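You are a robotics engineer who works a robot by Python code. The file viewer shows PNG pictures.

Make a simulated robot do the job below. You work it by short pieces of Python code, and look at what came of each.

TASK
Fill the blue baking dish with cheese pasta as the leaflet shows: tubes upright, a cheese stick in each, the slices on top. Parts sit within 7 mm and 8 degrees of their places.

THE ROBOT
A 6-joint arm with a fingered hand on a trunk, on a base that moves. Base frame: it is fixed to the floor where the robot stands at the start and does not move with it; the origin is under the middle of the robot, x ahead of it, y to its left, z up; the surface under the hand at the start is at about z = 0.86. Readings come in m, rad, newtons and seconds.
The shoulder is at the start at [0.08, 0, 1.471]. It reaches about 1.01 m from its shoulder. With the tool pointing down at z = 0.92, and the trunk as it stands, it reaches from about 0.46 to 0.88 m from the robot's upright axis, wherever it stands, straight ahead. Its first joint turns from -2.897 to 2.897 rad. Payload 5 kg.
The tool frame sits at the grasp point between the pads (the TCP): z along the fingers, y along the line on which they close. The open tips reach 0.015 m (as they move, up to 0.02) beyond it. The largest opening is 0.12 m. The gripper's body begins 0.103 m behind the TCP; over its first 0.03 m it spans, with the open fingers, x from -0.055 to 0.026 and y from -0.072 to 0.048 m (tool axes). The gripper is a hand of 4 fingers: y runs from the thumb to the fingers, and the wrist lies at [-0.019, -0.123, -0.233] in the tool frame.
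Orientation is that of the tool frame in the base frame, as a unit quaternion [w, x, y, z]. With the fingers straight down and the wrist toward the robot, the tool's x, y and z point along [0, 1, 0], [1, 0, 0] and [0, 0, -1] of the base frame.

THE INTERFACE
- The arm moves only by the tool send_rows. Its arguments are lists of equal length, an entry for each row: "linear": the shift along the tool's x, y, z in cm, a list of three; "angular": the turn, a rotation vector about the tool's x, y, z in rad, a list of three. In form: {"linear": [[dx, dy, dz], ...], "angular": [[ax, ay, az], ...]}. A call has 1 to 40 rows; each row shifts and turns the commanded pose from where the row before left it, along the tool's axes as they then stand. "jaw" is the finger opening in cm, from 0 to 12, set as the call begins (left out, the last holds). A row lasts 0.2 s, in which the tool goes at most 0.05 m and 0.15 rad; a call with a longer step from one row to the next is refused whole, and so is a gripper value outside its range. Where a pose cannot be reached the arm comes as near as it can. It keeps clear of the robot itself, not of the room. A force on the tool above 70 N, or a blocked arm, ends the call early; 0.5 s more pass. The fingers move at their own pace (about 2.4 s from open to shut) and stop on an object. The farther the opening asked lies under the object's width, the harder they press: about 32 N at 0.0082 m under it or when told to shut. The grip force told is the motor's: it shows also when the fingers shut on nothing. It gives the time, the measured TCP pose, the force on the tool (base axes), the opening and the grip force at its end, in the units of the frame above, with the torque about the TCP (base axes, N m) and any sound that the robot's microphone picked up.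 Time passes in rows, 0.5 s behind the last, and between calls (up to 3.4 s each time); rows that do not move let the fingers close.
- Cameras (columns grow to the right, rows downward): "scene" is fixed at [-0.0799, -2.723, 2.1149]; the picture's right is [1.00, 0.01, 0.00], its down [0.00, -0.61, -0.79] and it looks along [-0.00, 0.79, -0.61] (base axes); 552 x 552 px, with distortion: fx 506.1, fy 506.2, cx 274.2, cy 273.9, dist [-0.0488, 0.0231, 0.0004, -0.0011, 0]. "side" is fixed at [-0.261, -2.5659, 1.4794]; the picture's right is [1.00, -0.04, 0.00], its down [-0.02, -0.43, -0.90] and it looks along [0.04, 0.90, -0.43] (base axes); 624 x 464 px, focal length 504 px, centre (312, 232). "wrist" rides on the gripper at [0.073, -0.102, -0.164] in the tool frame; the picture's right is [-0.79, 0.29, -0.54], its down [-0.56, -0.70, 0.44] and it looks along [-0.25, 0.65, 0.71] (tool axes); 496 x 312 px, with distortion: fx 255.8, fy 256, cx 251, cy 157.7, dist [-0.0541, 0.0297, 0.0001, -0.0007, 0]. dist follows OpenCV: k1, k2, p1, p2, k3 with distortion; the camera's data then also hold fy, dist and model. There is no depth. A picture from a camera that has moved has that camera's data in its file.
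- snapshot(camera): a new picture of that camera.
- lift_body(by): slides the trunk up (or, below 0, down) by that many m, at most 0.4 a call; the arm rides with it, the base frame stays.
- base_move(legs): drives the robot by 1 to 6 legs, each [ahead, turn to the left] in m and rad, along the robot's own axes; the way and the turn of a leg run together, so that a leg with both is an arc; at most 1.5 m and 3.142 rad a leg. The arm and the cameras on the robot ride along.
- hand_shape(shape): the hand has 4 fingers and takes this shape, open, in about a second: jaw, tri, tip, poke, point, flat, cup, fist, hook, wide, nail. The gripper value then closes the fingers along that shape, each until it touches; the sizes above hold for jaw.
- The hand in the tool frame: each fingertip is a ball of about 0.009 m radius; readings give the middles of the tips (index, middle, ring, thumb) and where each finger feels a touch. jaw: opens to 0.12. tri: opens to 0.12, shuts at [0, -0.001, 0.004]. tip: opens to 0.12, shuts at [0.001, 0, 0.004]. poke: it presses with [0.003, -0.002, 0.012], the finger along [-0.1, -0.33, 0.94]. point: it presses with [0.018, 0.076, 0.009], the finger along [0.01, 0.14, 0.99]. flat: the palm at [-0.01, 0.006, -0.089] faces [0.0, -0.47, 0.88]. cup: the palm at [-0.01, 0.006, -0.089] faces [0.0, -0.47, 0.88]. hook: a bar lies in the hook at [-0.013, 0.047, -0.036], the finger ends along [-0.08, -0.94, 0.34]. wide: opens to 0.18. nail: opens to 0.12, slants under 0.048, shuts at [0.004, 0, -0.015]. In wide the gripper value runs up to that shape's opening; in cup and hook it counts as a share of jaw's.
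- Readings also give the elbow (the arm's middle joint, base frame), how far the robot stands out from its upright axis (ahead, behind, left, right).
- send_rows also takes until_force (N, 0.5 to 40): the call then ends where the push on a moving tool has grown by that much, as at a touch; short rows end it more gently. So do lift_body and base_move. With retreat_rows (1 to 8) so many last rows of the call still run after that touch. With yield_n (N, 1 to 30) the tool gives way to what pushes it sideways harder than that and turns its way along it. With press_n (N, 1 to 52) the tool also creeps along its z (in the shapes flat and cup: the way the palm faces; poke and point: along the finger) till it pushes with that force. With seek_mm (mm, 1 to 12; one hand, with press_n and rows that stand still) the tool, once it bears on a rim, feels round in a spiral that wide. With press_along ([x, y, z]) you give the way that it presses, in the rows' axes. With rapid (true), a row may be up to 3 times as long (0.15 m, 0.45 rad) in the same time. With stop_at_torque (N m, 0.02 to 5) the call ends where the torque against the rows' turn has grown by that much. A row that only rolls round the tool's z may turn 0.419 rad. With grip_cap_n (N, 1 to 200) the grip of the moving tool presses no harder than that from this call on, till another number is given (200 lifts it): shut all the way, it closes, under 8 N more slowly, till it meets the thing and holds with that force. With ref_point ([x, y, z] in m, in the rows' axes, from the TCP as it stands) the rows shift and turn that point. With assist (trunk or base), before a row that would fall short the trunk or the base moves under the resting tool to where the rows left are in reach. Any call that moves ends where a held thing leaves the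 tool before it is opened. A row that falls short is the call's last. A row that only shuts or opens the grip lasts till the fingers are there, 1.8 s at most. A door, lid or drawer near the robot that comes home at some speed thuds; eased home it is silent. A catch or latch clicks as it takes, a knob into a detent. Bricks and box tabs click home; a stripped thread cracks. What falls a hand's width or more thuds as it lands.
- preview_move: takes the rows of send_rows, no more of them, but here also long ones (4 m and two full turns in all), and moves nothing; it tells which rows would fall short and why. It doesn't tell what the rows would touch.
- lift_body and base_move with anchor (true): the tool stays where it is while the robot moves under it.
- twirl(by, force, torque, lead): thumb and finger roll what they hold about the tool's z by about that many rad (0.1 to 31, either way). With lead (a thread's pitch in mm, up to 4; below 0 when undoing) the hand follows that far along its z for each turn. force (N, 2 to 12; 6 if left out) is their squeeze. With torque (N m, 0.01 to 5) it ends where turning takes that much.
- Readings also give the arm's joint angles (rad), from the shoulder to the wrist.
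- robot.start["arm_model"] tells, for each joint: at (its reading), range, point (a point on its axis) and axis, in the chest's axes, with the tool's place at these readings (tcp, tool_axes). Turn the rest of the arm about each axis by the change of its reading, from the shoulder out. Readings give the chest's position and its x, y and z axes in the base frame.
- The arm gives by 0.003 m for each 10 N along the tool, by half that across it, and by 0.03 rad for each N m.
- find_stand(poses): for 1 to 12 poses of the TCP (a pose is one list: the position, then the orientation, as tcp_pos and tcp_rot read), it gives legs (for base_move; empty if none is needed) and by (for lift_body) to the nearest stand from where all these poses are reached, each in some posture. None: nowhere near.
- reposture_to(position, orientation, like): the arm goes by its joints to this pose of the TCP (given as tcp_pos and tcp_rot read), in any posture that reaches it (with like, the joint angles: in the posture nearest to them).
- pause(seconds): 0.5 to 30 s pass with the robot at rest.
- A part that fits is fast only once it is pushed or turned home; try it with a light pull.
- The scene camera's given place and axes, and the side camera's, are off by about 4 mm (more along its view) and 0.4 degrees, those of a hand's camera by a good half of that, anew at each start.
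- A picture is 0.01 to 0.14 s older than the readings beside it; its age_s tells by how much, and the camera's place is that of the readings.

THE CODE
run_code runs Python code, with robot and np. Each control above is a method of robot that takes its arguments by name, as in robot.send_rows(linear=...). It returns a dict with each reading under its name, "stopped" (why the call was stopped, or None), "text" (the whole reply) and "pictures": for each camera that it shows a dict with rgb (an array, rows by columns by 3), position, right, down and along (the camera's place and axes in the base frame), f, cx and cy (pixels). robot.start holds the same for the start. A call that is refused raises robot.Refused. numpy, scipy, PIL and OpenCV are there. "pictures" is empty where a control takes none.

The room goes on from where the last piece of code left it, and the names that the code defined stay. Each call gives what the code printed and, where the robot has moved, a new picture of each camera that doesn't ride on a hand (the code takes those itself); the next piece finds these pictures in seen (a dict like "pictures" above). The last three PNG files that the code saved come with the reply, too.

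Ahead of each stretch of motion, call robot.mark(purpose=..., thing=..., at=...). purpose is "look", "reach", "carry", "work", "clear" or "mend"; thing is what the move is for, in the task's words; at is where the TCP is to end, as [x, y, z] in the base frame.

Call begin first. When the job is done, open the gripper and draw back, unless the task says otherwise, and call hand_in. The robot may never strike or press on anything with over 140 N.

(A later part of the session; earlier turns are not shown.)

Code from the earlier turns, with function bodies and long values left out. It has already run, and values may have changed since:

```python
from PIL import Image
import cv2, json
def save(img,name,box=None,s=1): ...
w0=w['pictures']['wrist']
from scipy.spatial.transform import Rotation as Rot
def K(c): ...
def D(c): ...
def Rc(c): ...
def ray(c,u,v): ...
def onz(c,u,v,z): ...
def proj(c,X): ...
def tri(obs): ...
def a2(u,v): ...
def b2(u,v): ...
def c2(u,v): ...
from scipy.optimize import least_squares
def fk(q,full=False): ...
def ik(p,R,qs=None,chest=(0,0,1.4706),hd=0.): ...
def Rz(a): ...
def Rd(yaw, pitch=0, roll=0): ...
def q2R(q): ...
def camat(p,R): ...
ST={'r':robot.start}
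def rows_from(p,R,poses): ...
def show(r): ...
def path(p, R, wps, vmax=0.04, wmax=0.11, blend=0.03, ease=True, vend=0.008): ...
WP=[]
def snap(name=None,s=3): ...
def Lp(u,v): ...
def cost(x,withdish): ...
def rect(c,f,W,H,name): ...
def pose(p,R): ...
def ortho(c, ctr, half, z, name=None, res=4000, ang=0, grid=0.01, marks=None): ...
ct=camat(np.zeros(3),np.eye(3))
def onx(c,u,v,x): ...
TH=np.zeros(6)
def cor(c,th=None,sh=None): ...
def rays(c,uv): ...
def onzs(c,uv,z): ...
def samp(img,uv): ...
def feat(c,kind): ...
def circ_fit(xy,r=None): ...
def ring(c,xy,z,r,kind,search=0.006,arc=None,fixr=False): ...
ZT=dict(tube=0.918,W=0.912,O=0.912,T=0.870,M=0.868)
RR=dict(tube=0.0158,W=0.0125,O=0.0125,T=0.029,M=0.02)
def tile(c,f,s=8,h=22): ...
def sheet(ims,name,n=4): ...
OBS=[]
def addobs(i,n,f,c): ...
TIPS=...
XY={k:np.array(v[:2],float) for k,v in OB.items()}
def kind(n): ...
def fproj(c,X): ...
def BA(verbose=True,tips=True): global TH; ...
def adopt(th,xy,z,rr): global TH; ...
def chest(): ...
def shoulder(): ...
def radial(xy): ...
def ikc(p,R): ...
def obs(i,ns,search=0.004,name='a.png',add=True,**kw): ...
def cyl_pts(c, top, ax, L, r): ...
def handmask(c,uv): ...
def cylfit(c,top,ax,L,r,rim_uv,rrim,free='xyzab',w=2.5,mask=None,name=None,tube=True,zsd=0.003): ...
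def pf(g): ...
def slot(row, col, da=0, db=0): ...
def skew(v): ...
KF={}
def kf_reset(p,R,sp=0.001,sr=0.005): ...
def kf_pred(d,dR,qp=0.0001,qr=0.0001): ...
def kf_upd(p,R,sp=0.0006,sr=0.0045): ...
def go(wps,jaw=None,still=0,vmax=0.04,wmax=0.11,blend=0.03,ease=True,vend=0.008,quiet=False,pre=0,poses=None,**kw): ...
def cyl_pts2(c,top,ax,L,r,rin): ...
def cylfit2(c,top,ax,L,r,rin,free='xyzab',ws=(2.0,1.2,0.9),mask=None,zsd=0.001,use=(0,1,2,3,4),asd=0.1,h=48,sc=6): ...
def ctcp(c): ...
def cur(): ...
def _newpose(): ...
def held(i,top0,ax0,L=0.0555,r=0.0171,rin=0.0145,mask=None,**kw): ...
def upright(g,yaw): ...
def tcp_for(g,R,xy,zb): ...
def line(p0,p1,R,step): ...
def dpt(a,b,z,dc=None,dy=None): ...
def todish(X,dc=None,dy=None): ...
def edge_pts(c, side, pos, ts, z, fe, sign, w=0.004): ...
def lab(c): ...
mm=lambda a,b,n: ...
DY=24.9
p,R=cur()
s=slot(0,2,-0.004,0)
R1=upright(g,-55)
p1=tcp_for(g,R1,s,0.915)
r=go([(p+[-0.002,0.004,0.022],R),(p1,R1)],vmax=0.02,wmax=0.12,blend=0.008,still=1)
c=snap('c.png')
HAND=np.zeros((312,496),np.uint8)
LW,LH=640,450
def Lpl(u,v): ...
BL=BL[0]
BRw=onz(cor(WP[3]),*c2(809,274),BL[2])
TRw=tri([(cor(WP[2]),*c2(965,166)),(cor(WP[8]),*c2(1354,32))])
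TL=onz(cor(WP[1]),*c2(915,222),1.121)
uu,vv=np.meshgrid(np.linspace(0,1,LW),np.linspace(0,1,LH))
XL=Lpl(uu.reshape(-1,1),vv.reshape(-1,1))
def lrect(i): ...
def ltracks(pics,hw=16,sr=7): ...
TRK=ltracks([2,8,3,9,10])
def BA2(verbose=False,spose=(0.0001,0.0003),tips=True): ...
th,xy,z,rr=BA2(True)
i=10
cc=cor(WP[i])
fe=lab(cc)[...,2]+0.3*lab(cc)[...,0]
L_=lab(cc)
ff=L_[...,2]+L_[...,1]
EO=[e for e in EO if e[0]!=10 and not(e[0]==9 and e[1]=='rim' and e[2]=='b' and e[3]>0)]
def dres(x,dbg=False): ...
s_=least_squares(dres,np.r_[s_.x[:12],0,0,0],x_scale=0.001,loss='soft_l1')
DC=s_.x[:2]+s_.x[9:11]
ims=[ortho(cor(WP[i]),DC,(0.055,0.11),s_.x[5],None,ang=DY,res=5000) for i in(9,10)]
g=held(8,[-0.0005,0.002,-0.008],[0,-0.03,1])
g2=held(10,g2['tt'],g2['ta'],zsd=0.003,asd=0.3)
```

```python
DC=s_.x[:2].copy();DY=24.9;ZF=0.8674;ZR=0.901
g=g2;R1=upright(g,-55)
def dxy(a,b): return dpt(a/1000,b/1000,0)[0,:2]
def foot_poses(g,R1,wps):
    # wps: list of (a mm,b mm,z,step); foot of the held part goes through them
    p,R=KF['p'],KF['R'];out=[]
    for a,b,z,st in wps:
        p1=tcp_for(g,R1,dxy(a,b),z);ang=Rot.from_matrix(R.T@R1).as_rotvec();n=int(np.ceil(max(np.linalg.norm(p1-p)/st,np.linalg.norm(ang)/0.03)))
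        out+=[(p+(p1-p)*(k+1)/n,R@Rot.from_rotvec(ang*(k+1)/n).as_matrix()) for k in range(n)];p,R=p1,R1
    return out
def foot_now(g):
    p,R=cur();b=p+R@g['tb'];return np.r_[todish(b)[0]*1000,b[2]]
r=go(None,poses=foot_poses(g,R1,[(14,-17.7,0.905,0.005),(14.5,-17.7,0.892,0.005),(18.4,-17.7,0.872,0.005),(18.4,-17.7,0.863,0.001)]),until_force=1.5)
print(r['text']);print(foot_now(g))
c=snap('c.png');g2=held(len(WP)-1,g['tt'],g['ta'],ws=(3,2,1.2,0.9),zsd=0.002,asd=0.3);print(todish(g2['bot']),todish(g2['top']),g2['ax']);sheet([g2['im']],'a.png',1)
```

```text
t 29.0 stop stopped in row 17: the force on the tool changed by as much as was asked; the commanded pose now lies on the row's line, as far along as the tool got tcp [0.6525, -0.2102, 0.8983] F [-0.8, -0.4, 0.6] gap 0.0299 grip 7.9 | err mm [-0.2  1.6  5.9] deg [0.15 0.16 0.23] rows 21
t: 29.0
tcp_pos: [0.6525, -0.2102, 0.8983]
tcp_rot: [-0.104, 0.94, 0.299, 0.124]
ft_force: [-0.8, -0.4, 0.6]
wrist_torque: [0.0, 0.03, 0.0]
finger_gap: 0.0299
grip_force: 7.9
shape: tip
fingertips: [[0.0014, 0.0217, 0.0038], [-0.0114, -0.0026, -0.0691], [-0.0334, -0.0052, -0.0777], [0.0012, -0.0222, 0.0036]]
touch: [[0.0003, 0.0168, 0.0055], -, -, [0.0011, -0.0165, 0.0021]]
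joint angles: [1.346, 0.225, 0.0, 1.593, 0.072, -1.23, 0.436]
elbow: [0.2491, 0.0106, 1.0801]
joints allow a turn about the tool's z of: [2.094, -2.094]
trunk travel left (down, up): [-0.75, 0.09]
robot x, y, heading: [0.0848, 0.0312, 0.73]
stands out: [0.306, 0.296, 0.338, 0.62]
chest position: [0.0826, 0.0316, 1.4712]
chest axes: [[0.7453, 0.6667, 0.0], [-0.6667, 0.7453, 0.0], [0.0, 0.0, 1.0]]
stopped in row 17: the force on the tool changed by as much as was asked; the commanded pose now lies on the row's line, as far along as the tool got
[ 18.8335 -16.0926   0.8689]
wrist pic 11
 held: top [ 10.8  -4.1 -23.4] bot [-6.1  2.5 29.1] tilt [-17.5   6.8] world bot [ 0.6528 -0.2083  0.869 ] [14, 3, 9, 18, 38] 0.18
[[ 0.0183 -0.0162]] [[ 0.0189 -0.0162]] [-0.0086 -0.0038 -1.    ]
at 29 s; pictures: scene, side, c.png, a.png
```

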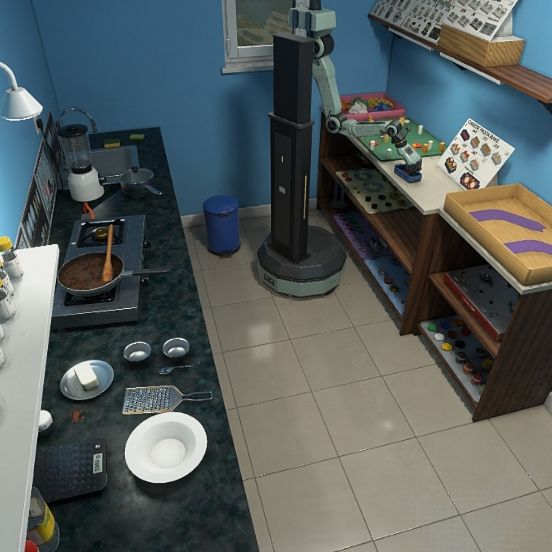

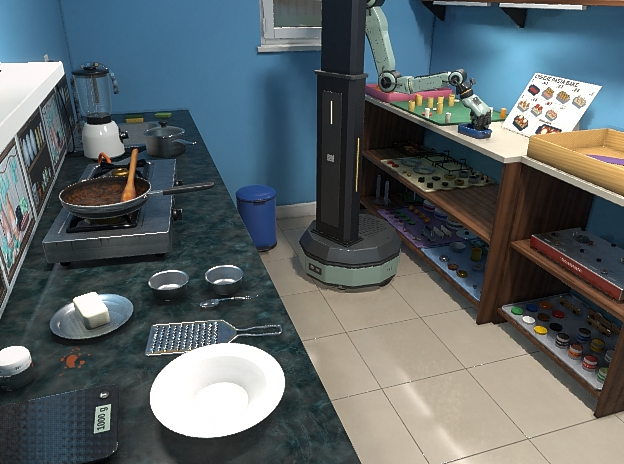

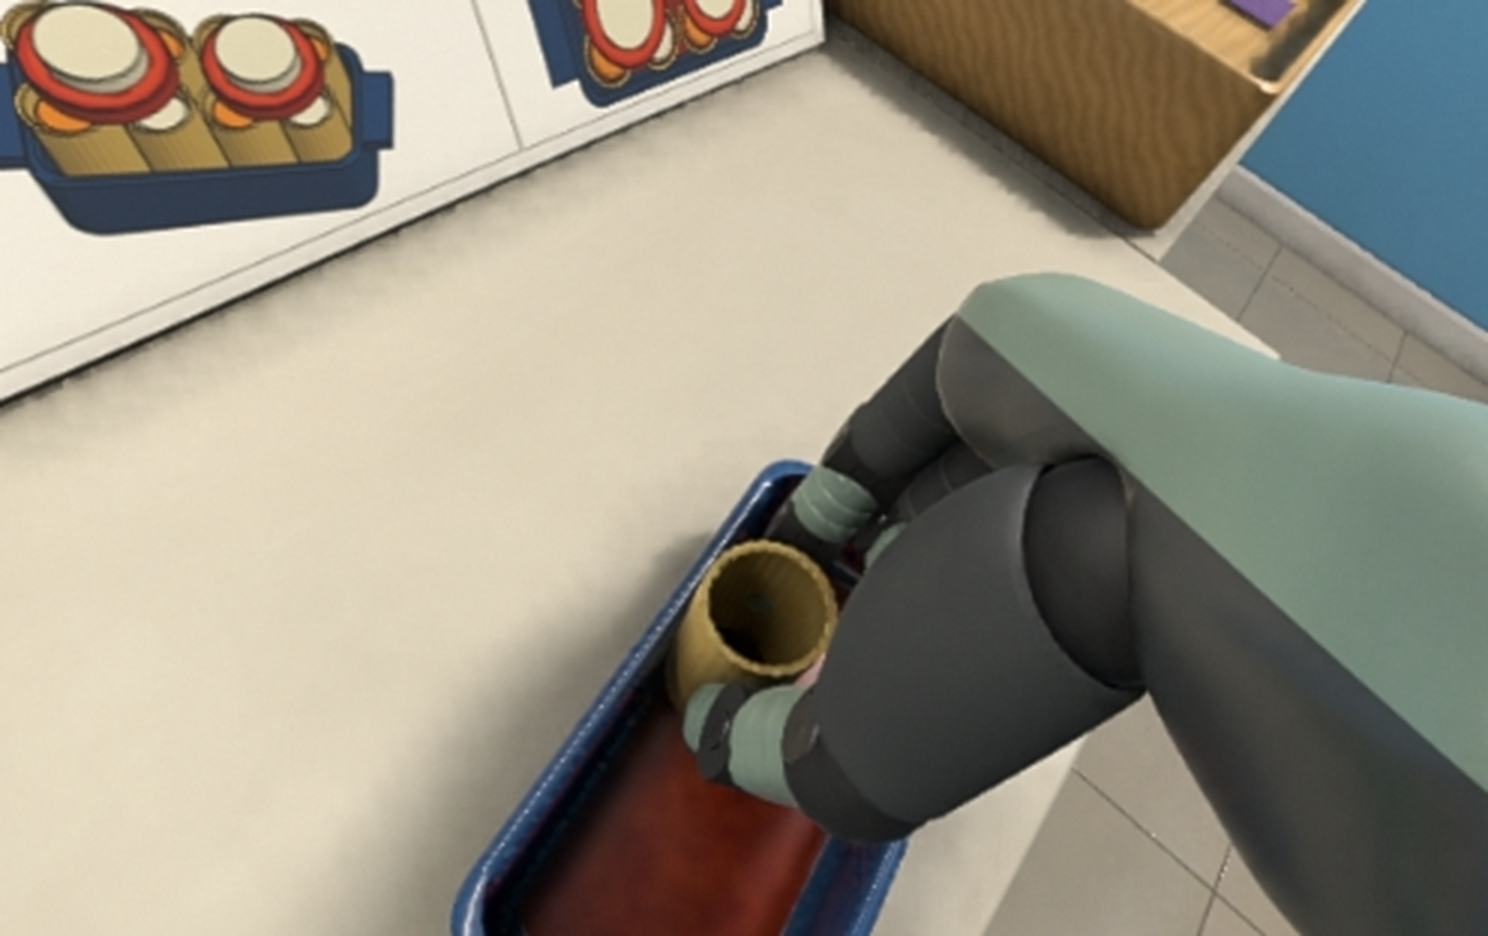

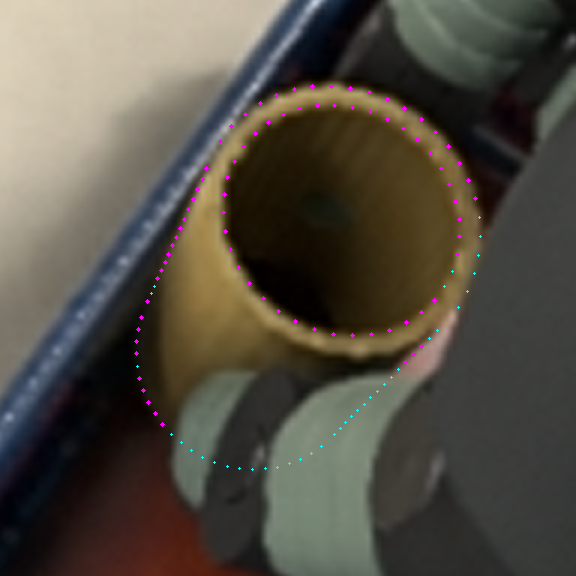

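```python
g=g2;p,R=cur();LOG=[]
_go=go
def go(*a,**k):
    q0_=np.array(ST['r']['joint angles']);r=_go(*a,**k);p,R=cur()
    LOG.append(dict(t=r['t'],dq=np.array(r['joint angles'])-q0_,p=p,R=R,kp=KF['p'].copy(),kR=KF['R'].copy(),stop=r['stopped']));return r
d=Rz(DY)@np.array([0,-0.0015,0.0002])
r=go(None,poses=[(KF['p']+d,KF['R'])]);print(foot_now(g))
robot.mark(purpose='clear',thing='pasta tube',at=(KF['p']+[0,0,0.055]).tolist())
r=go([(KF['p']+[0,0,0.03],KF['R']),(KF['p']+[0,0,0.06],Rd(-40,0,-8))],jaw=4.5,pre=1,vmax=0.025,blend=0.008)
c=snap('c.png')
ZT['dtube']=0.9243;XY['t02']=dxy(18.5,-17.7)
f=obs(len(WP)-1,['t02'],add=False);print(todish(f['t02']['c']))
```

```text
t 29.4 stop None tcp [0.6532, -0.2118, 0.899] F [-0.7, 1.4, 0.6] gap 0.0298 grip 8.0 | err mm [ 0.2 -0.2 -0.5] deg [0.08 0.11 0.16] rows 1
[ 18.4692 -17.9508   0.8688]
t 32.5 stop None tcp [0.6525, -0.2115, 0.9586] F [0.4, -0.2, 0.5] gap 0.0427 grip 0.0 | err mm [-0.4 -1.6  0.8] deg [ 0.17  0.12 -0.07] rows 9
wrist pic 12
12 t02 [ 0.6524 -0.2104  0.9243] d [-1.2 -0.8] r 0.0159 rms 0.15 50
[[ 0.017  -0.0179]]
at 32 s; pictures: scene, side, c.png, a.png
```

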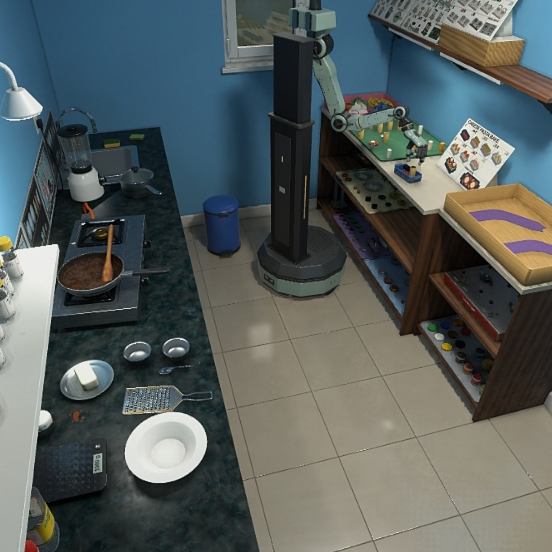

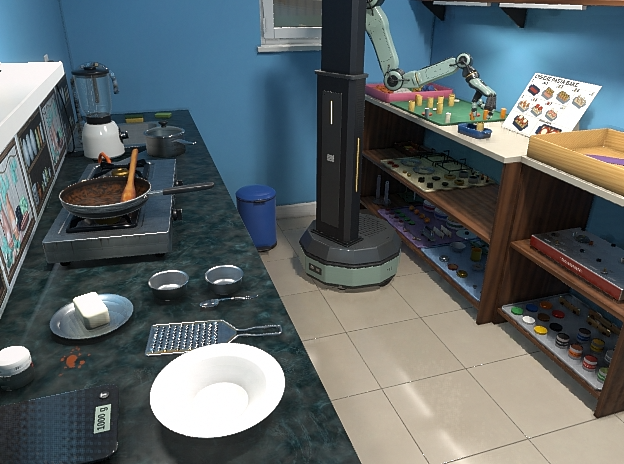

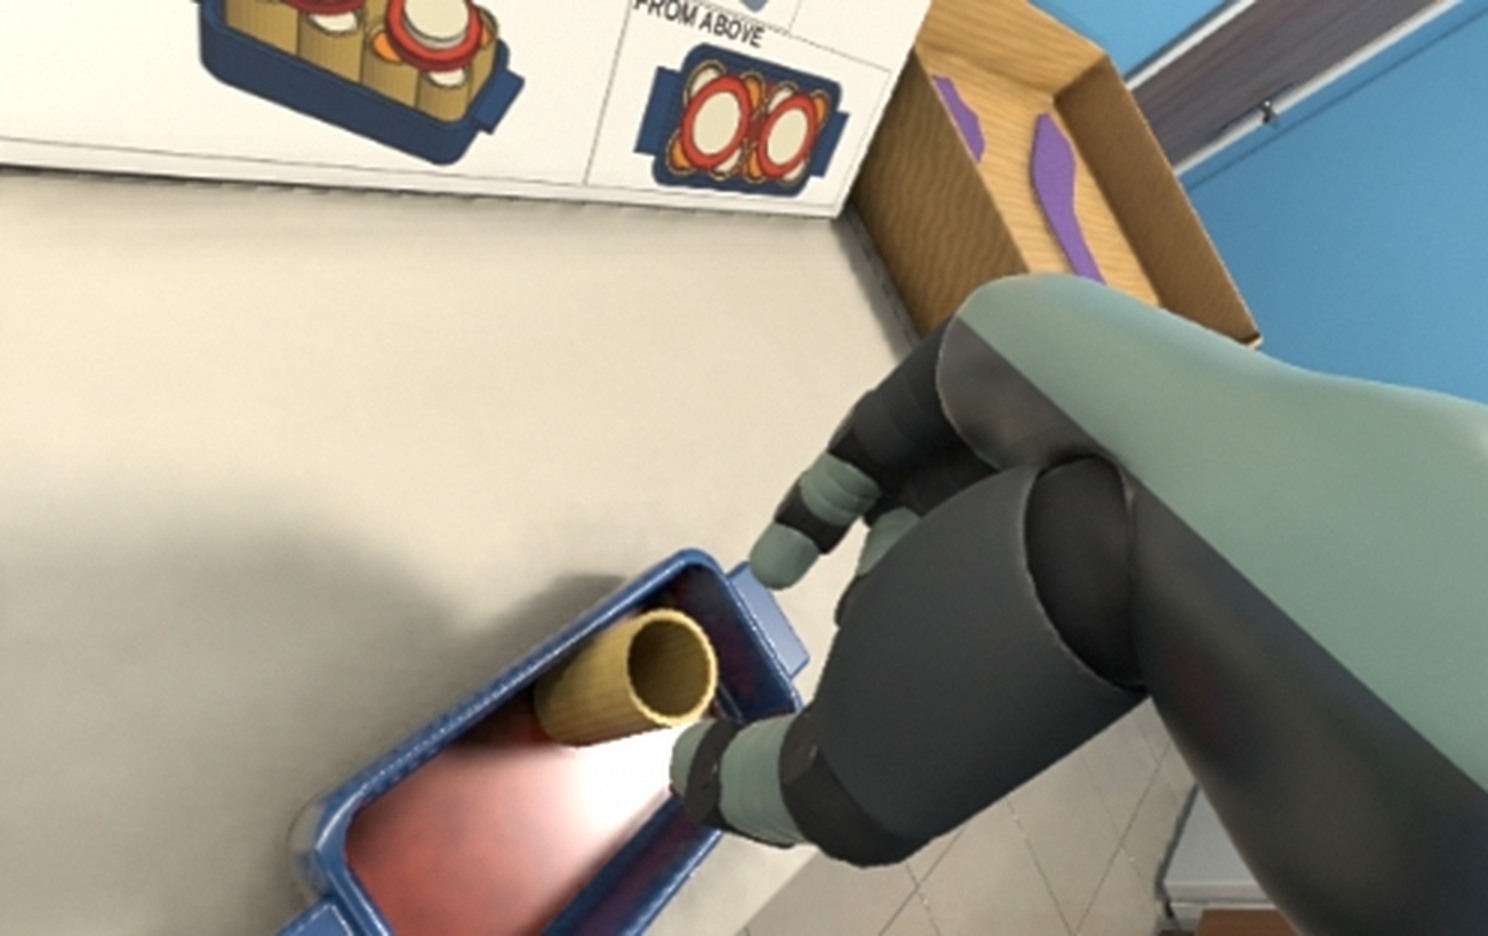

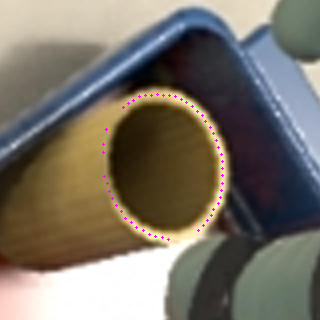

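```python
HA,HB,ZB=0.0395,0.0746,0.8987
HM2=np.zeros((312,496),np.uint8);cv2.fillPoly(HM2,[np.array([(218,250),(224,238),(240,236),(267,232),(275,203),(258,200),(246,190),(250,175),(275,138),(312,98),(335,84),(495,84),(495,311),(300,311),(262,290),(222,280)])],1);HM2=HM2>0
def dishfit(i,mask=None,name=None,verbose=True,extra=None):
    cc=cor(WP[i]);L_=lab(cc);fe=L_[...,2]+0.3*L_[...,0];mask=HM2 if mask is None else mask;E=[]
    co=todish(cc['position'])[0]
    for side,pos,ts in [('a',.042,mm(-60,60,31)),('a',-.042,mm(-60,60,31)),('b',.077,np.r_[mm(25.5,29,4),mm(-29,-25.5,4)]),('b',-.077,np.r_[mm(25.5,29,4),mm(-29,-25.5,4)]),('b',.0925,mm(-19,19,10)),('b',-.0925,mm(-19,19,10))]:
        j=0 if side=='a' else 1;hd=abs(pos)>0.09
        if not hd and np.sign(pos)*co[j]>abs(pos)+0.025: continue
        for u in edge_pts(cc,side,pos,ts,ZB,fe,1,0.005):
            if mask[int(round(u[1])),int(round(u[0]))]: continue
            X=onzs(cc,[u],ZB)[0];dn=Rz(DY)@np.array([1-j,j,0])*np.sign(pos)
            a,b=fproj(cc,[X-0.002*dn,X+0.002*dn]);
            if samp(L_[...,2],a[None])[0]<124 and samp(L_[...,2],b[None])[0]>127 and samp(L_[...,2],b[None])[0]<148: E.append((j,np.sign(pos),hd,X))
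    def f(x):
        out=[]
        for j,sg,hd,X in E:
            d=sg*todish(X,DC+x[:2],DY+x[2]*1000)[0,j];sl=(d-sg*co[j])/(cc['position'][2]-ZB)
            out.append((d-(HH-ZH*sl if hd else (HA,HB)[j]+0.0022*np.sqrt(1+sl*sl)))/0.0003*(0.5 if hd else 1))
        return np.r_[out,x/0.003]
    s=least_squares(f,np.zeros(3),x_scale=0.001,loss='soft_l1');sd=np.sqrt(np.diag(np.linalg.inv(s.jac.T@s.jac)))
    if verbose:
        grp={}
        for e,rs in zip(E,s.fun): grp.setdefault(('ab'[e[0]],int(e[1]),bool(e[2])),[]).append(rs*0.3*(2 if e[2] else 1))
        print(' dish',i,'shift ab mm',np.round(1000*s.x[:2]@Rz(DY)[:2,:2],2),'yaw',round(s.x[2]*1000,2),'sd',np.round(sd*1000,2),{k:(len(v),round(float(np.median(v)),2)) for k,v in grp.items()})
    return DC+s.x[:2],DY+s.x[2]*1000
HH,ZH=0.0925,0.002
for i in(3,8,9,10,11,12): dishfit(i)
def stand(i,xy,zt,L=0.0555,r=0.0171,rin=0.0145,free='xy',mask=None,**kw):
    return cylfit2(cor(WP[i]),np.r_[xy,zt],[0,0,-1],L,r,rin,free=free,mask=HM2 if mask is None else mask,**kw)
g=stand(12,f['t02']['c'][:2],0.9243,free='xyz',zsd=0.005);pf(g);print(todish(g['top']));sheet([g['im']],'a.png',1)
robot.mark(purpose='reach',thing='pasta tube',at=[*XY['G'],0.915])
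r=go([((0.62,0.0,0.975),Rd(-15)),((*(XY['G']+[0,-0.02]),0.975),Rd(12)),((*XY['G'],0.95),Rd(12))],jaw=4.8)
c=snap('c.png')
```

```text
dish 3 shift ab mm [ 0.51 -0.52] yaw 0.06 sd [0.08 0.13 0.1 ] {('a', 1, False): (27, 0.18), ('a', -1, False): (26, 0.18), ('b', -1, False): (8, -0.24), ('b', -1, True): (10, 1.25)}
 dish 8 shift ab mm [-0.09  0.35] yaw -0.14 sd [0.08 0.14 0.09] {('a', 1, False): (25, -0.01), ('a', -1, False): (6, -0.09), ('b', 1, False): (6, -0.2), ('b', 1, True): (6, 0.93)}
 dish 9 shift ab mm [ 0.35 -1.19] yaw -0.1 sd [0.09 0.14 0.09] {('a', 1, False): (26, -0.01), ('a', -1, False): (3, -0.04), ('b', 1, False): (4, 0.02)}
 dish 10 shift ab mm [-0.06  0.  ] yaw -0.01 sd [1.26 2.72 0.09] {('a', 1, False): (30, 0.02), ('a', -1, False): (2, -0.04)}
 dish 11 shift ab mm [-0.08  0.  ] yaw -0.07 sd [1.26 2.72 0.1 ] {('a', 1, False): (28, 0.02)}
 dish 12 shift ab mm [-0.44 -0.95] yaw -0.16 sd [0.11 0.15 0.16] {('a', 1, False): (29, 0.02), ('a', -1, False): (6, 0.47), ('b', -1, False): (8, -0.25), ('b', -1, True): (6, 2.05)}
{'top': array([ 0.6525, -0.2108,  0.924 ]), 'ax': array([ 0.,  0., -1.]), 'L': np.float64(0.0555), 'r': np.float64(0.0171), 'ri': np.float64(0.0145), 'bot': array([ 0.6525, -0.2108,  0.8685]), 'n': [10, 14, 21, 21, 36], 'rms': np.float64(0.2014)}
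[[ 0.017  -0.0183]]
t 36.1 stop None tcp [0.5897, 0.2727, 0.9488] F [0.3, -0.4, -0.5] gap 0.0447 grip 0.1 | err mm [ 1.5  3.2 -1.2] deg [-0.08 -0.23 -0.33] rows 16
wrist pic 13
at 36 s; pictures: scene, side, a.png, c.png
```

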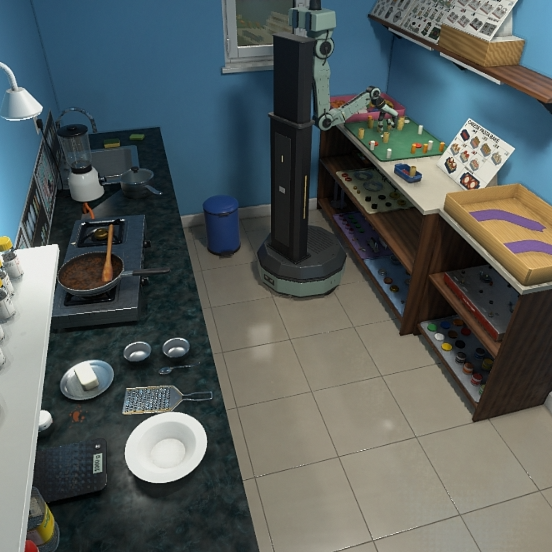

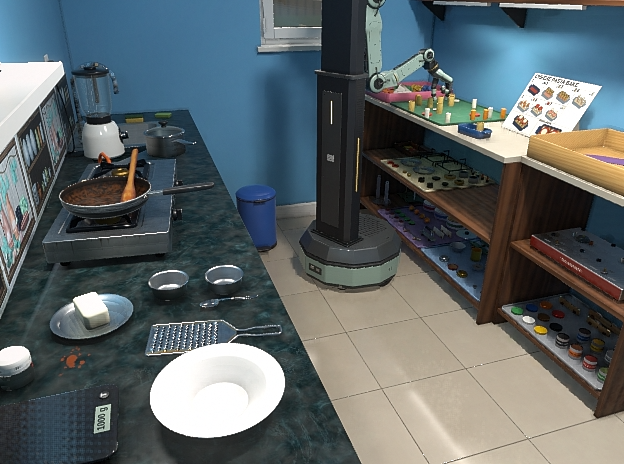

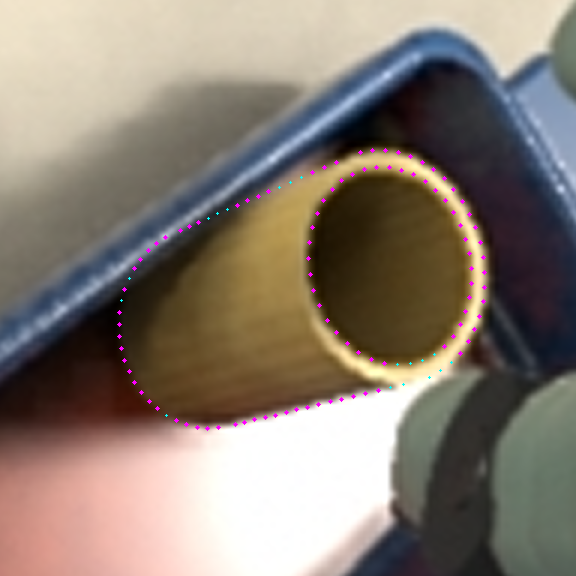

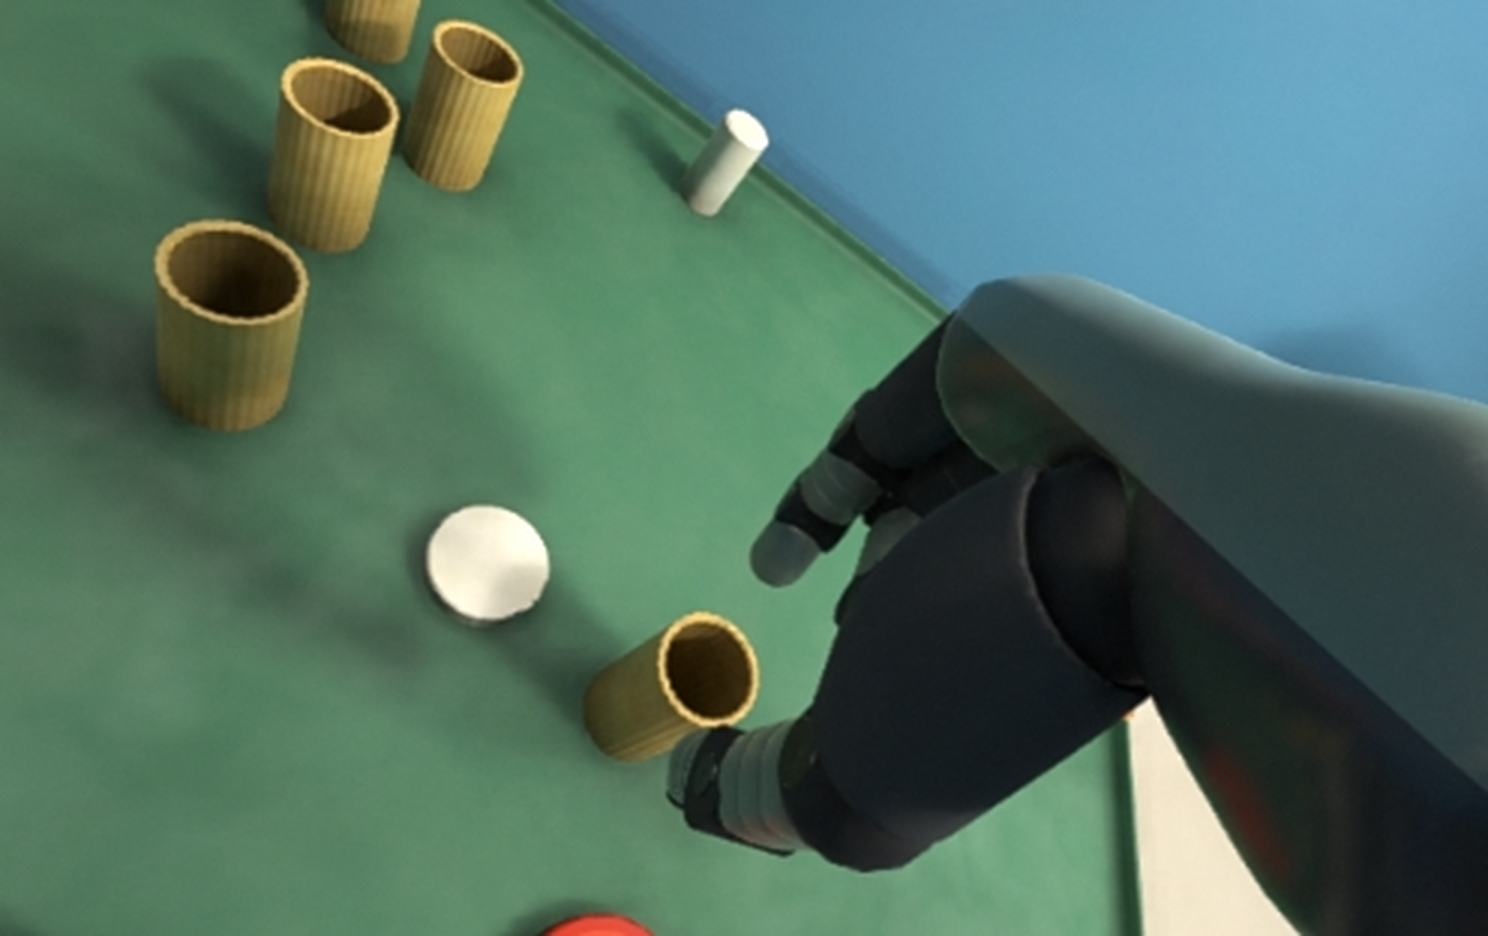

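```python
XY['t02']=g['top'][:2].copy();ZT['dtube']=0.924
CH={'p':KF['p'].copy(),'R':KF['R'].copy(),'seg':0};LOG=[dict(seg=0,cp=CH['p'].copy(),cR=CH['R'].copy(),p=cur()[0],R=cur()[1],q=np.array(ST['r']['joint angles']),poses=None,stop=None)]
def go(wps,jaw=None,still=0,vmax=0.04,wmax=0.11,blend=0.03,ease=True,vend=0.008,quiet=False,pre=0,poses=None,**kw):
    p,R=KF['p'].copy(),KF['R'].copy()
    if poses is None: poses=path(p,R,wps,vmax,wmax,blend,ease,vend) if wps else []
    poses=[(p,R)]*pre+list(poses)
    poses=poses+[poses[-1] if poses else (p,R)]*still
    assert len(poses)<=40,len(poses)
    L,A=rows_from(p,R,poses)
    if jaw is not None: kw['jaw']=jaw
    r=robot.send_rows(linear=L,angular=A,**kw);ST['r']=r
    pm,Rm=cur()
    if r['stopped']:
        kf_pred(R.T@(pm-p),R.T@poses[-1][1],0.003,0.001);kf_upd(pm,Rm);CH.update(p=KF['p'].copy(),R=KF['R'].copy(),seg=CH['seg']+1)
    else:
        d,dR=R.T@(poses[-1][0]-p),R.T@poses[-1][1];kf_pred(d,dR,0.0003);CH['p']=CH['p']+CH['R']@d;CH['R']=CH['R']@dR
        if np.linalg.norm(d)>0.002: kf_upd(pm,Rm)
    LOG.append(dict(seg=CH['seg'],cp=CH['p'].copy(),cR=CH['R'].copy(),p=pm,R=Rm,q=np.array(r['joint angles']),poses=[(p,R)]+poses,stop=r['stopped'],ch=r['chest position']))
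    if not quiet:
        print('t',r['t'],'stop',(r['stopped'] or '')[:40],'tcp',np.round(pm,4),'F',r.get('mean force',r['ft_force']),'gap',r['finger_gap'],'grip',r['grip_force'],'| err mm',np.round(1000*(pm-poses[-1][0]),1),'deg',np.round(np.degrees(Rot.from_matrix(Rm@poses[-1][1].T).as_rotvec()),2),'rows',len(L),r.get('sound',''))
    return r
def bias():
    # present tracking error (actual - believed command)
    return cur()[0]-KF['p']
o=obs(13,['G'],search=0.008,add=False);XY['G']=o['G']['c'][:2].copy()
obs(13,['B','C','D','M2','W1'],search=0.006,name='b.png')
g=stand(13,XY['G'],ZT['tube']);print(g['top'],g['n']);XY['G']=g['top'][:2].copy()
def grasp_pose(n,yaw,depth,off=(0.0006,0.0004)):
    R=Rd(yaw);return np.r_[XY[n],ZT[kind(n)]-depth+0.0035]-R@np.array([off[0],off[1],0]),R
p1,R1=grasp_pose('G',12,0.009)
r=go([(p1-bias(),R1)],vmax=0.015)
p,R=cur();print('tube in tool',1000*R.T@(np.r_[XY['G'],ZT['tube']]-p))
```

```text
13 G [0.5908 0.2721 0.9216] d [2.8 2.1] r 0.0158 rms 0.16 60
13 B [0.7216 0.4819 0.9216] d [2.2 1.4] r 0.0158 rms 0.17 60
13 C [0.6542 0.4797 0.9216] d [2.1 1.4] r 0.0158 rms 0.17 60
13 D [0.5818 0.4402 0.9216] d [1.8 1.4] r 0.0159 rms 0.2 60
13 M2 [0.5969 0.3422 0.868 ] d [3.6 2.9] r 0.0204 rms 0.23 59
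13 W1 [0.8384 0.4067 0.9164] d [2.8 1.3] r 0.0132 rms 0.37 35
[0.5907 0.2723 0.9216] [15, 2, 24, 20, 31]
t 36.9 stop  tcp [0.5905 0.2704 0.9146] F [0.4, -0.3, 0.4] gap 0.0447 grip 0.1 | err mm [ 0.1  0.7 -1.7] deg [-0.25  0.01  0.27] rows 3 
tube in tool [ 1.7688  0.6292 -7.0057]
at 37 s; pictures: scene, side, a.png, b.png
```

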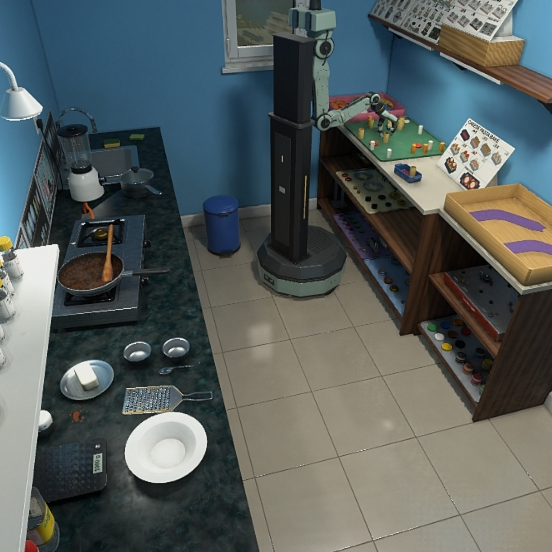

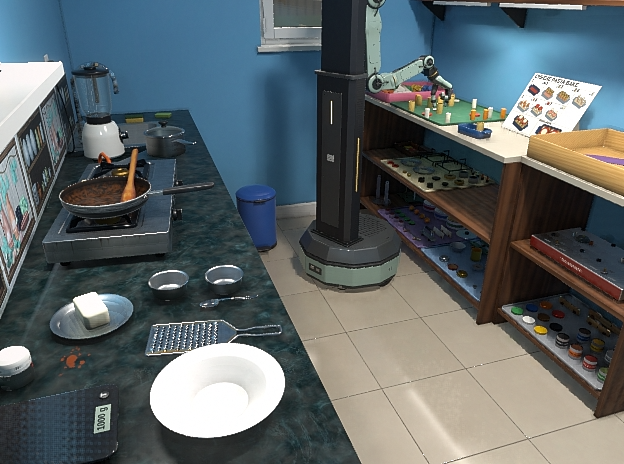

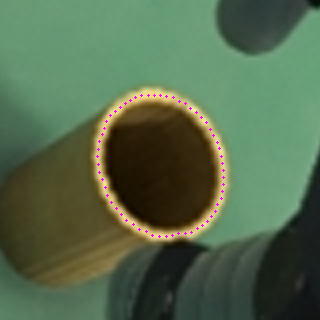

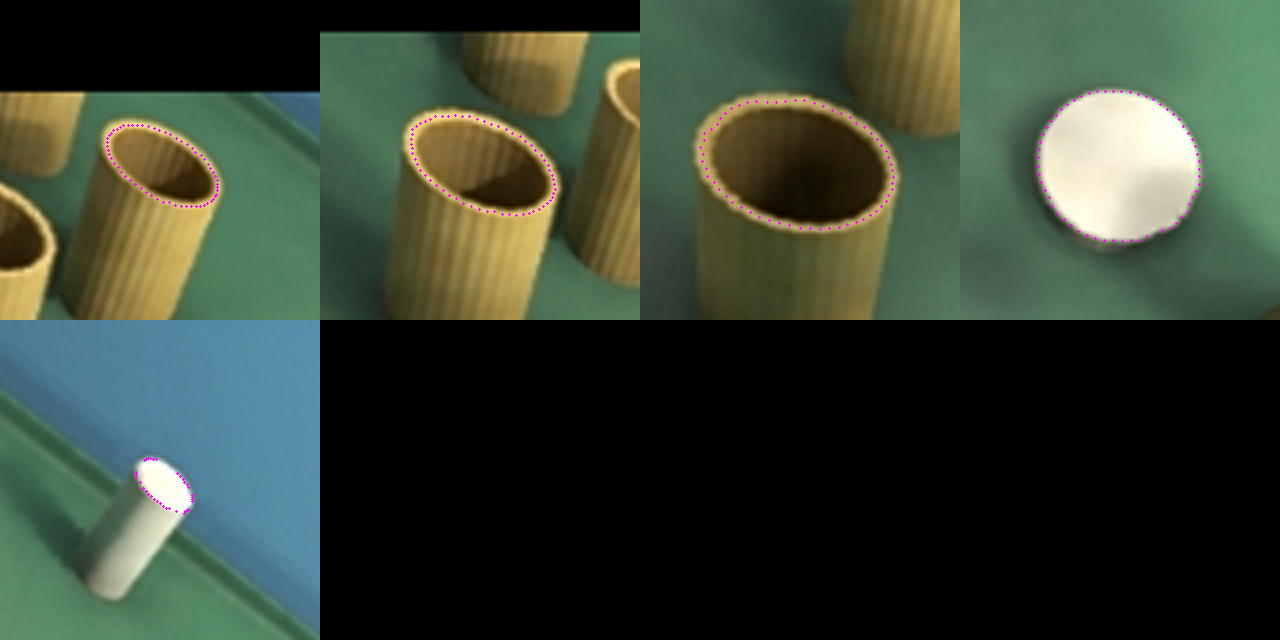

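```python
c=snap();o=obs(14,['G','C','D','M2'],search=0.006,name='b.png')
g=stand(14,XY['G'],ZT['tube']);print(g['top'],g['n']);p,R=cur();print('tube in tool',1000*R.T@(g['top']-p))
print([round(c['age_s'],3) for c in WP])
import inspect
src_ok=True
def BA3(spose=(0.001,0.004),verbose=False):
    names=sorted({o['n'] for o in OBS});pics=sorted({o['i'] for o in OBS}|{a for o in TRK for a,_ in o});zk=lambda n:{'O':'W'}.get(kind(n),kind(n));kinds=sorted({zk(n) for n in names})
    ti=np.array([k for k,o in enumerate(TRK) for _ in o]);tp=np.array([a for o in TRK for a,_ in o]);tuv=np.array([b for o in TRK for _,b in o])
    tn=np.c_[cv2.undistortPoints(tuv.reshape(-1,1,2),K(w0),D(w0))[:,0],np.ones(len(tuv))];cnt=np.bincount(ti)
    n0=np.cross(BRw-BL,TL-BL);n0/=np.linalg.norm(n0);e1=(BRw-BL)/np.linalg.norm(BRw-BL);e2=np.cross(n0,e1)
    def unpack(x):
        th=x[:6];pl=x[6:9];j=9;xy={n:x[j+2*a:j+2*a+2] for a,n in enumerate(names)};j+=2*len(names)
        z={k:x[j+a] for a,k in enumerate(kinds)};j+=len(kinds);rr={k:x[j+a] for a,k in enumerate(kinds)};j+=len(kinds)
        dp={i:x[j+6*a:j+6*a+6] for a,i in enumerate(pics)};return th,xy,z,rr,dp,pl
    def cam(i,th,d):
        c=cor(WP[i],th);p=WP[i]['tcp'][0];Q=Rot.from_rotvec(d[3:]).as_matrix();M=Q@Rc(c);c.update(position=p+d[:3]+Q@(c['position']-p),right=M[:,0],down=M[:,1],along=M[:,2]);return c
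    def f(x,dbg=False):
        th,xy,z,rr,dp,pl=unpack(x);res=[th[:3]/0.0025,th[3:]/0.0045];cams={}
        for i in pics: cams[i]=cam(i,th,dp[i]);res+=[dp[i][:3]/spose[0],dp[i][3:]/spose[1]]
        for o in OBS:
            X=np.r_[xy[o['n']],z[zk(o['n'])]];c=cams[o['i']];e=fproj(c,X)[0]-o['uv'];dd=np.linalg.norm(X-c['position']);er=(o['ar']*dd-rr[zk(o['n'])])/dd*256
            res+=[e/0.12,[er/0.15]]
            if dbg: print(o['i'],o['n'],np.round(e,2),round(er,2))
        n=n0+pl[0]*e1+pl[1]*e2;Xs=np.zeros((len(ti),3))
        for i in set(tp):
            m=tp==i;d=tn[m]@Rc(cams[i]).T;o=cams[i]['position'];Xs[m]=o+d*(((BL+pl[2]*n0-o)@n)/(d@n))[:,None]
        Xm=np.stack([np.bincount(ti,Xs[:,k])/cnt for k in range(3)],1)[ti];e=np.zeros((len(ti),2))
        for i in set(tp): m=tp==i;e[m]=fproj(cams[i],Xm[m])-tuv[m]
        res.append(e.ravel()/0.08)
        if dbg: print('leaflet rms',e.std())
        for k in kinds: res.append([(z[k]-ZT[k])/0.01])
        for X,uv,s in TIPS: res.append((fproj(cor(ct,th),X)[0]-uv)/s/1.5)
        return np.concatenate(res)
    x0=np.r_[TH,0,0,0,np.concatenate([XY[n] for n in names]),[ZT[k] for k in kinds],[RR[k] for k in kinds],np.zeros(6*len(pics))]
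    r=least_squares(f,x0,x_scale=0.001,loss='soft_l1',f_scale=2,max_nfev=25)
    th,xy,z,rr,dp,pl=unpack(r.x);sd=np.sqrt(np.diag(np.linalg.inv(r.jac.T@r.jac)));s=unpack(sd)
    if verbose: f(r.x,True)
    print('cost',r.cost,'th',th*1000,'sd',s[0]*1000);print('z',{k:(round(float(z[k]),4),round(float(s[2][k]),4)) for k in z})
    for i in pics: print(i,np.round(dp[i][:3]*1000,1),np.round(np.degrees(dp[i][3:]),2),'sd',np.round(s[4][i][:3]*1000,1),np.round(np.degrees(s[4][i][3:]),2))
    return th,xy,z,rr,dp
TRK=ltracks([2,8,3,9,10,11,12])
addobs(13,'G',ring(cor(WP[13]),XY['G'],ZT['tube'],RR['tube'],'tube'),cor(WP[13]))
res3=BA3()
```

```text
wrist pic 14
14 G [0.5906 0.2705 0.9216] d [-0.1 -1.7] r 0.0161 rms 0.24 41
14 C [0.6532 0.4777 0.9216] d [ 1.  -0.6] r 0.0157 rms 0.13 30
14 D [0.5812 0.4379 0.9216] d [ 1.1 -0.8] r 0.0157 rms 0.31 60
14 M2 [0.5966 0.3406 0.868 ] d [3.3 1.2] r 0.0205 rms 0.27 58
[0.5903 0.2705 0.9216] [16, 0, 19, 3, 27]
tube in tool [ 0.1686 -0.1023 -6.9981]
[0.043, 0.035, 0.021, 0.017, 0.048, 0.041, 0.022, 0.018, 0.042, 0.039, 0.049, 0.038, 0.03, 0.026, 0.041]
cost 52.95831788514958 th [-1.5081 -1.877  -1.5481  2.8755 -2.0874  2.8687] sd [0.7837 0.8105 1.4872 2.307  2.0986 2.4271]
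z {'M': (0.8741, 0.0018), 'T': (0.8757, 0.0019), 'W': (0.917, 0.0016), 'tube': (0.9223, 0.0015)}
0 [ 0.6 -0.3 -0.3] [ 0.01 -0.01 -0.06] sd [0.8 0.8 0.8] [0.15 0.15 0.11]
1 [0.1 0.2 0.1] [0.08 0.01 0.01] sd [0.9 0.8 0.9] [0.13 0.16 0.12]
2 [-0.4 -0.  -0.3] [ 0.07 -0.03  0.09] sd [0.7 0.8 0.8] [0.11 0.15 0.12]
3 [-0.5  0.1 -0.1] [-0.06 -0.04 -0.1 ] sd [0.5 0.6 0.7] [0.11 0.14 0.12]
4 [0.6 0.3 0.3] [-0.09 -0.07 -0.01] sd [0.6 0.6 0.8] [0.16 0.19 0.13]
5 [0.  0.  0.4] [ 0.05 -0.02  0.02] sd [0.6 0.5 0.5] [0.14 0.15 0.12]
6 [ 0.1  0.3 -0.6] [ 0.05 -0.09 -0.03] sd [0.6 0.5 0.6] [0.19 0.15 0.13]
8 [ 0.6 -0.5  0.1] [-0.04  0.07  0.05] sd [0.5 0.5 0.5] [0.11 0.12 0.11]
9 [-0.4  0.4  0. ] [0.03 0.03 0.04] sd [0.5 0.5 0.6] [0.11 0.13 0.11]
10 [0.2 0.2 0.2] [-0.02  0.05  0.02] sd [0.5 0.5 0.6] [0.11 0.15 0.1 ]
11 [ 0.4 -0.4 -0.1] [-0.01  0.02 -0.01] sd [0.6 0.6 0.7] [0.12 0.18 0.12]
12 [0.  0.1 0.1] [-0.   -0.06 -0.01] sd [0.6 0.7 0.6] [0.11 0.13 0.11]
13 [-0.6 -1.3 -0.3] [0.06 0.11 0.09] sd [0.5 0.6 0.6] [0.14 0.11 0.11]
14 [-0.9  0.6  0.4] [-0.   -0.03 -0.1 ] sd [0.6 0.6 0.6] [0.14 0.16 0.12]
at 37 s; pictures: b.png
```

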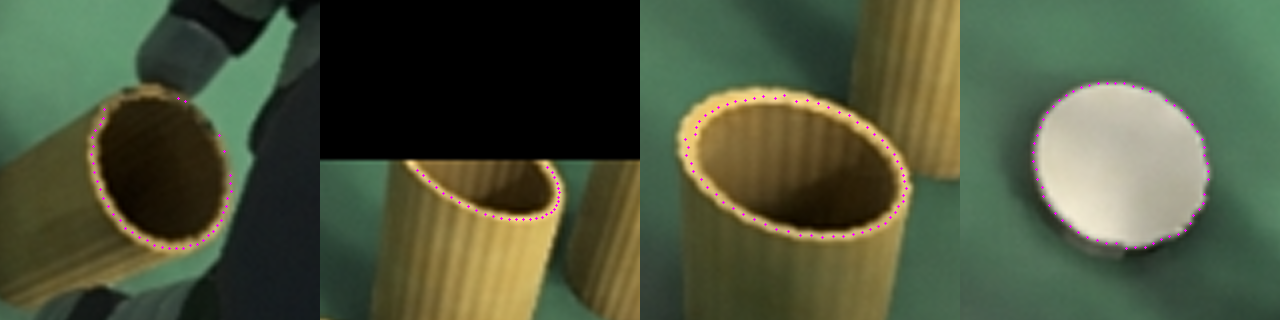

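```python
ZT['M']=0.8735
def _newpose():
    c=robot.snapshot(camera='wrist')['pictures']['wrist'];p,R=ctcp(c);ST['pose']=(0.5*(p+np.array(ST['r']['tcp_pos'])),R);ST['pose_t']=ST['r']['t'];return ST['pose']
def snap(name=None,s=3):
    c=robot.snapshot(camera='wrist')['pictures']['wrist'];pc,R=ctcp(c);p=cur()[0];c['position']=c['position']+(p-pc);c['tcp']=(p,R);c['read']={k:v for k,v in ST['r'].items() if k!='pictures'};WP.append(c)
    if name: save(c['rgb'],name,None,s)
    print('wrist pic',len(WP)-1);return c
def close_on(n,cap=8):
    p,R=cur();zt=(R.T@(np.r_[XY[n],ZT[kind(n)]]-p))[2]
    r=go([],still=1,jaw=0,grip_cap_n=cap);print(' touch',r.get('touch'));return zt
def carry(g,yaw,a,b,zfoot,zc=0.995,via=None):
    p,R=KF['p'].copy(),KF['R'].copy();R1=upright(g,yaw);p1=tcp_for(g,R1,dxy(a,b),zfoot)
    return go([((p[0],p[1],zc),R)]+(via or [])+[((p1[0],p1[1],max(zc,p1[2]+0.004)),R1),(p1,R1)],still=1,blend=0.035),R1
zt=close_on('G');c=snap();g=held(len(WP)-1,[0.0005,0.0006,zt],[0,-0.02,1]);sheet([g['im']],'b.png',1)
robot.mark(purpose='carry',thing='pasta tube',at=[*dxy(18,-54),0.917])
r,R1=carry(g,-5,0,-52,0.935)
c=snap('c.png');i=len(WP)-1;g=held(i,g['tt'],g['ta']);dishfit(i);n=stand(i,XY['t02'],ZT['dtube']);print(1000*todish(n['top']),n['n'],1000*todish(g['bot']));sheet([g['im'],n['im']],'a.png',2)
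```

```text
t 38.4 stop  tcp [0.5905 0.27   0.9149] F [0.07, 0.1, 0.16] gap 0.0288 grip 7.6 | err mm [ 0.2  0.1 -0.6] deg [-0.16 -0.07  0.24] rows 1 
 touch [[0.0027, 0.0165, 0.0055], None, None, [-0.0007, -0.0171, 0.0028]]
wrist pic 15
 held: top [ 0.2 -1.2 -6.8] bot [ 0.4 -1.5 48.7] tilt [ 0.2 -0.4] world bot [0.5891 0.2699 0.8662] [16, 0, 23, 13, 24] 0.16
t 42.9 stop  tcp [ 0.6526 -0.2504  0.9841] F [0.2, 0.8, 0.1] gap 0.0268 grip 8.0 | err mm [ 0.1 -1.6  0.4] deg [-0.08  0.18  0.34] rows 20 
wrist pic 16
 held: top [ 0.7 -1.3 -6.6] bot [ 1.  -1.3 48.9] tilt [0.3 0. ] world bot [ 0.6515 -0.2496  0.9352] [15, 0, 23, 14, 29] 0.18
 dish 16 shift ab mm [-0.16  0.34] yaw -0.03 sd [0.12 0.23 0.1 ] {('a', 1, False): (23, 0.36), ('a', -1, False): (30, 0.26), ('b', 1, False): (4, -0.54), ('b', 1, True): (10, 0.68)}
[[ 18.2432 -18.0257]] [16, 15, 24, 19, 40] [[ -0.2158 -53.0672]]
at 43 s; pictures: scene, side, b.png, c.png, a.png
```

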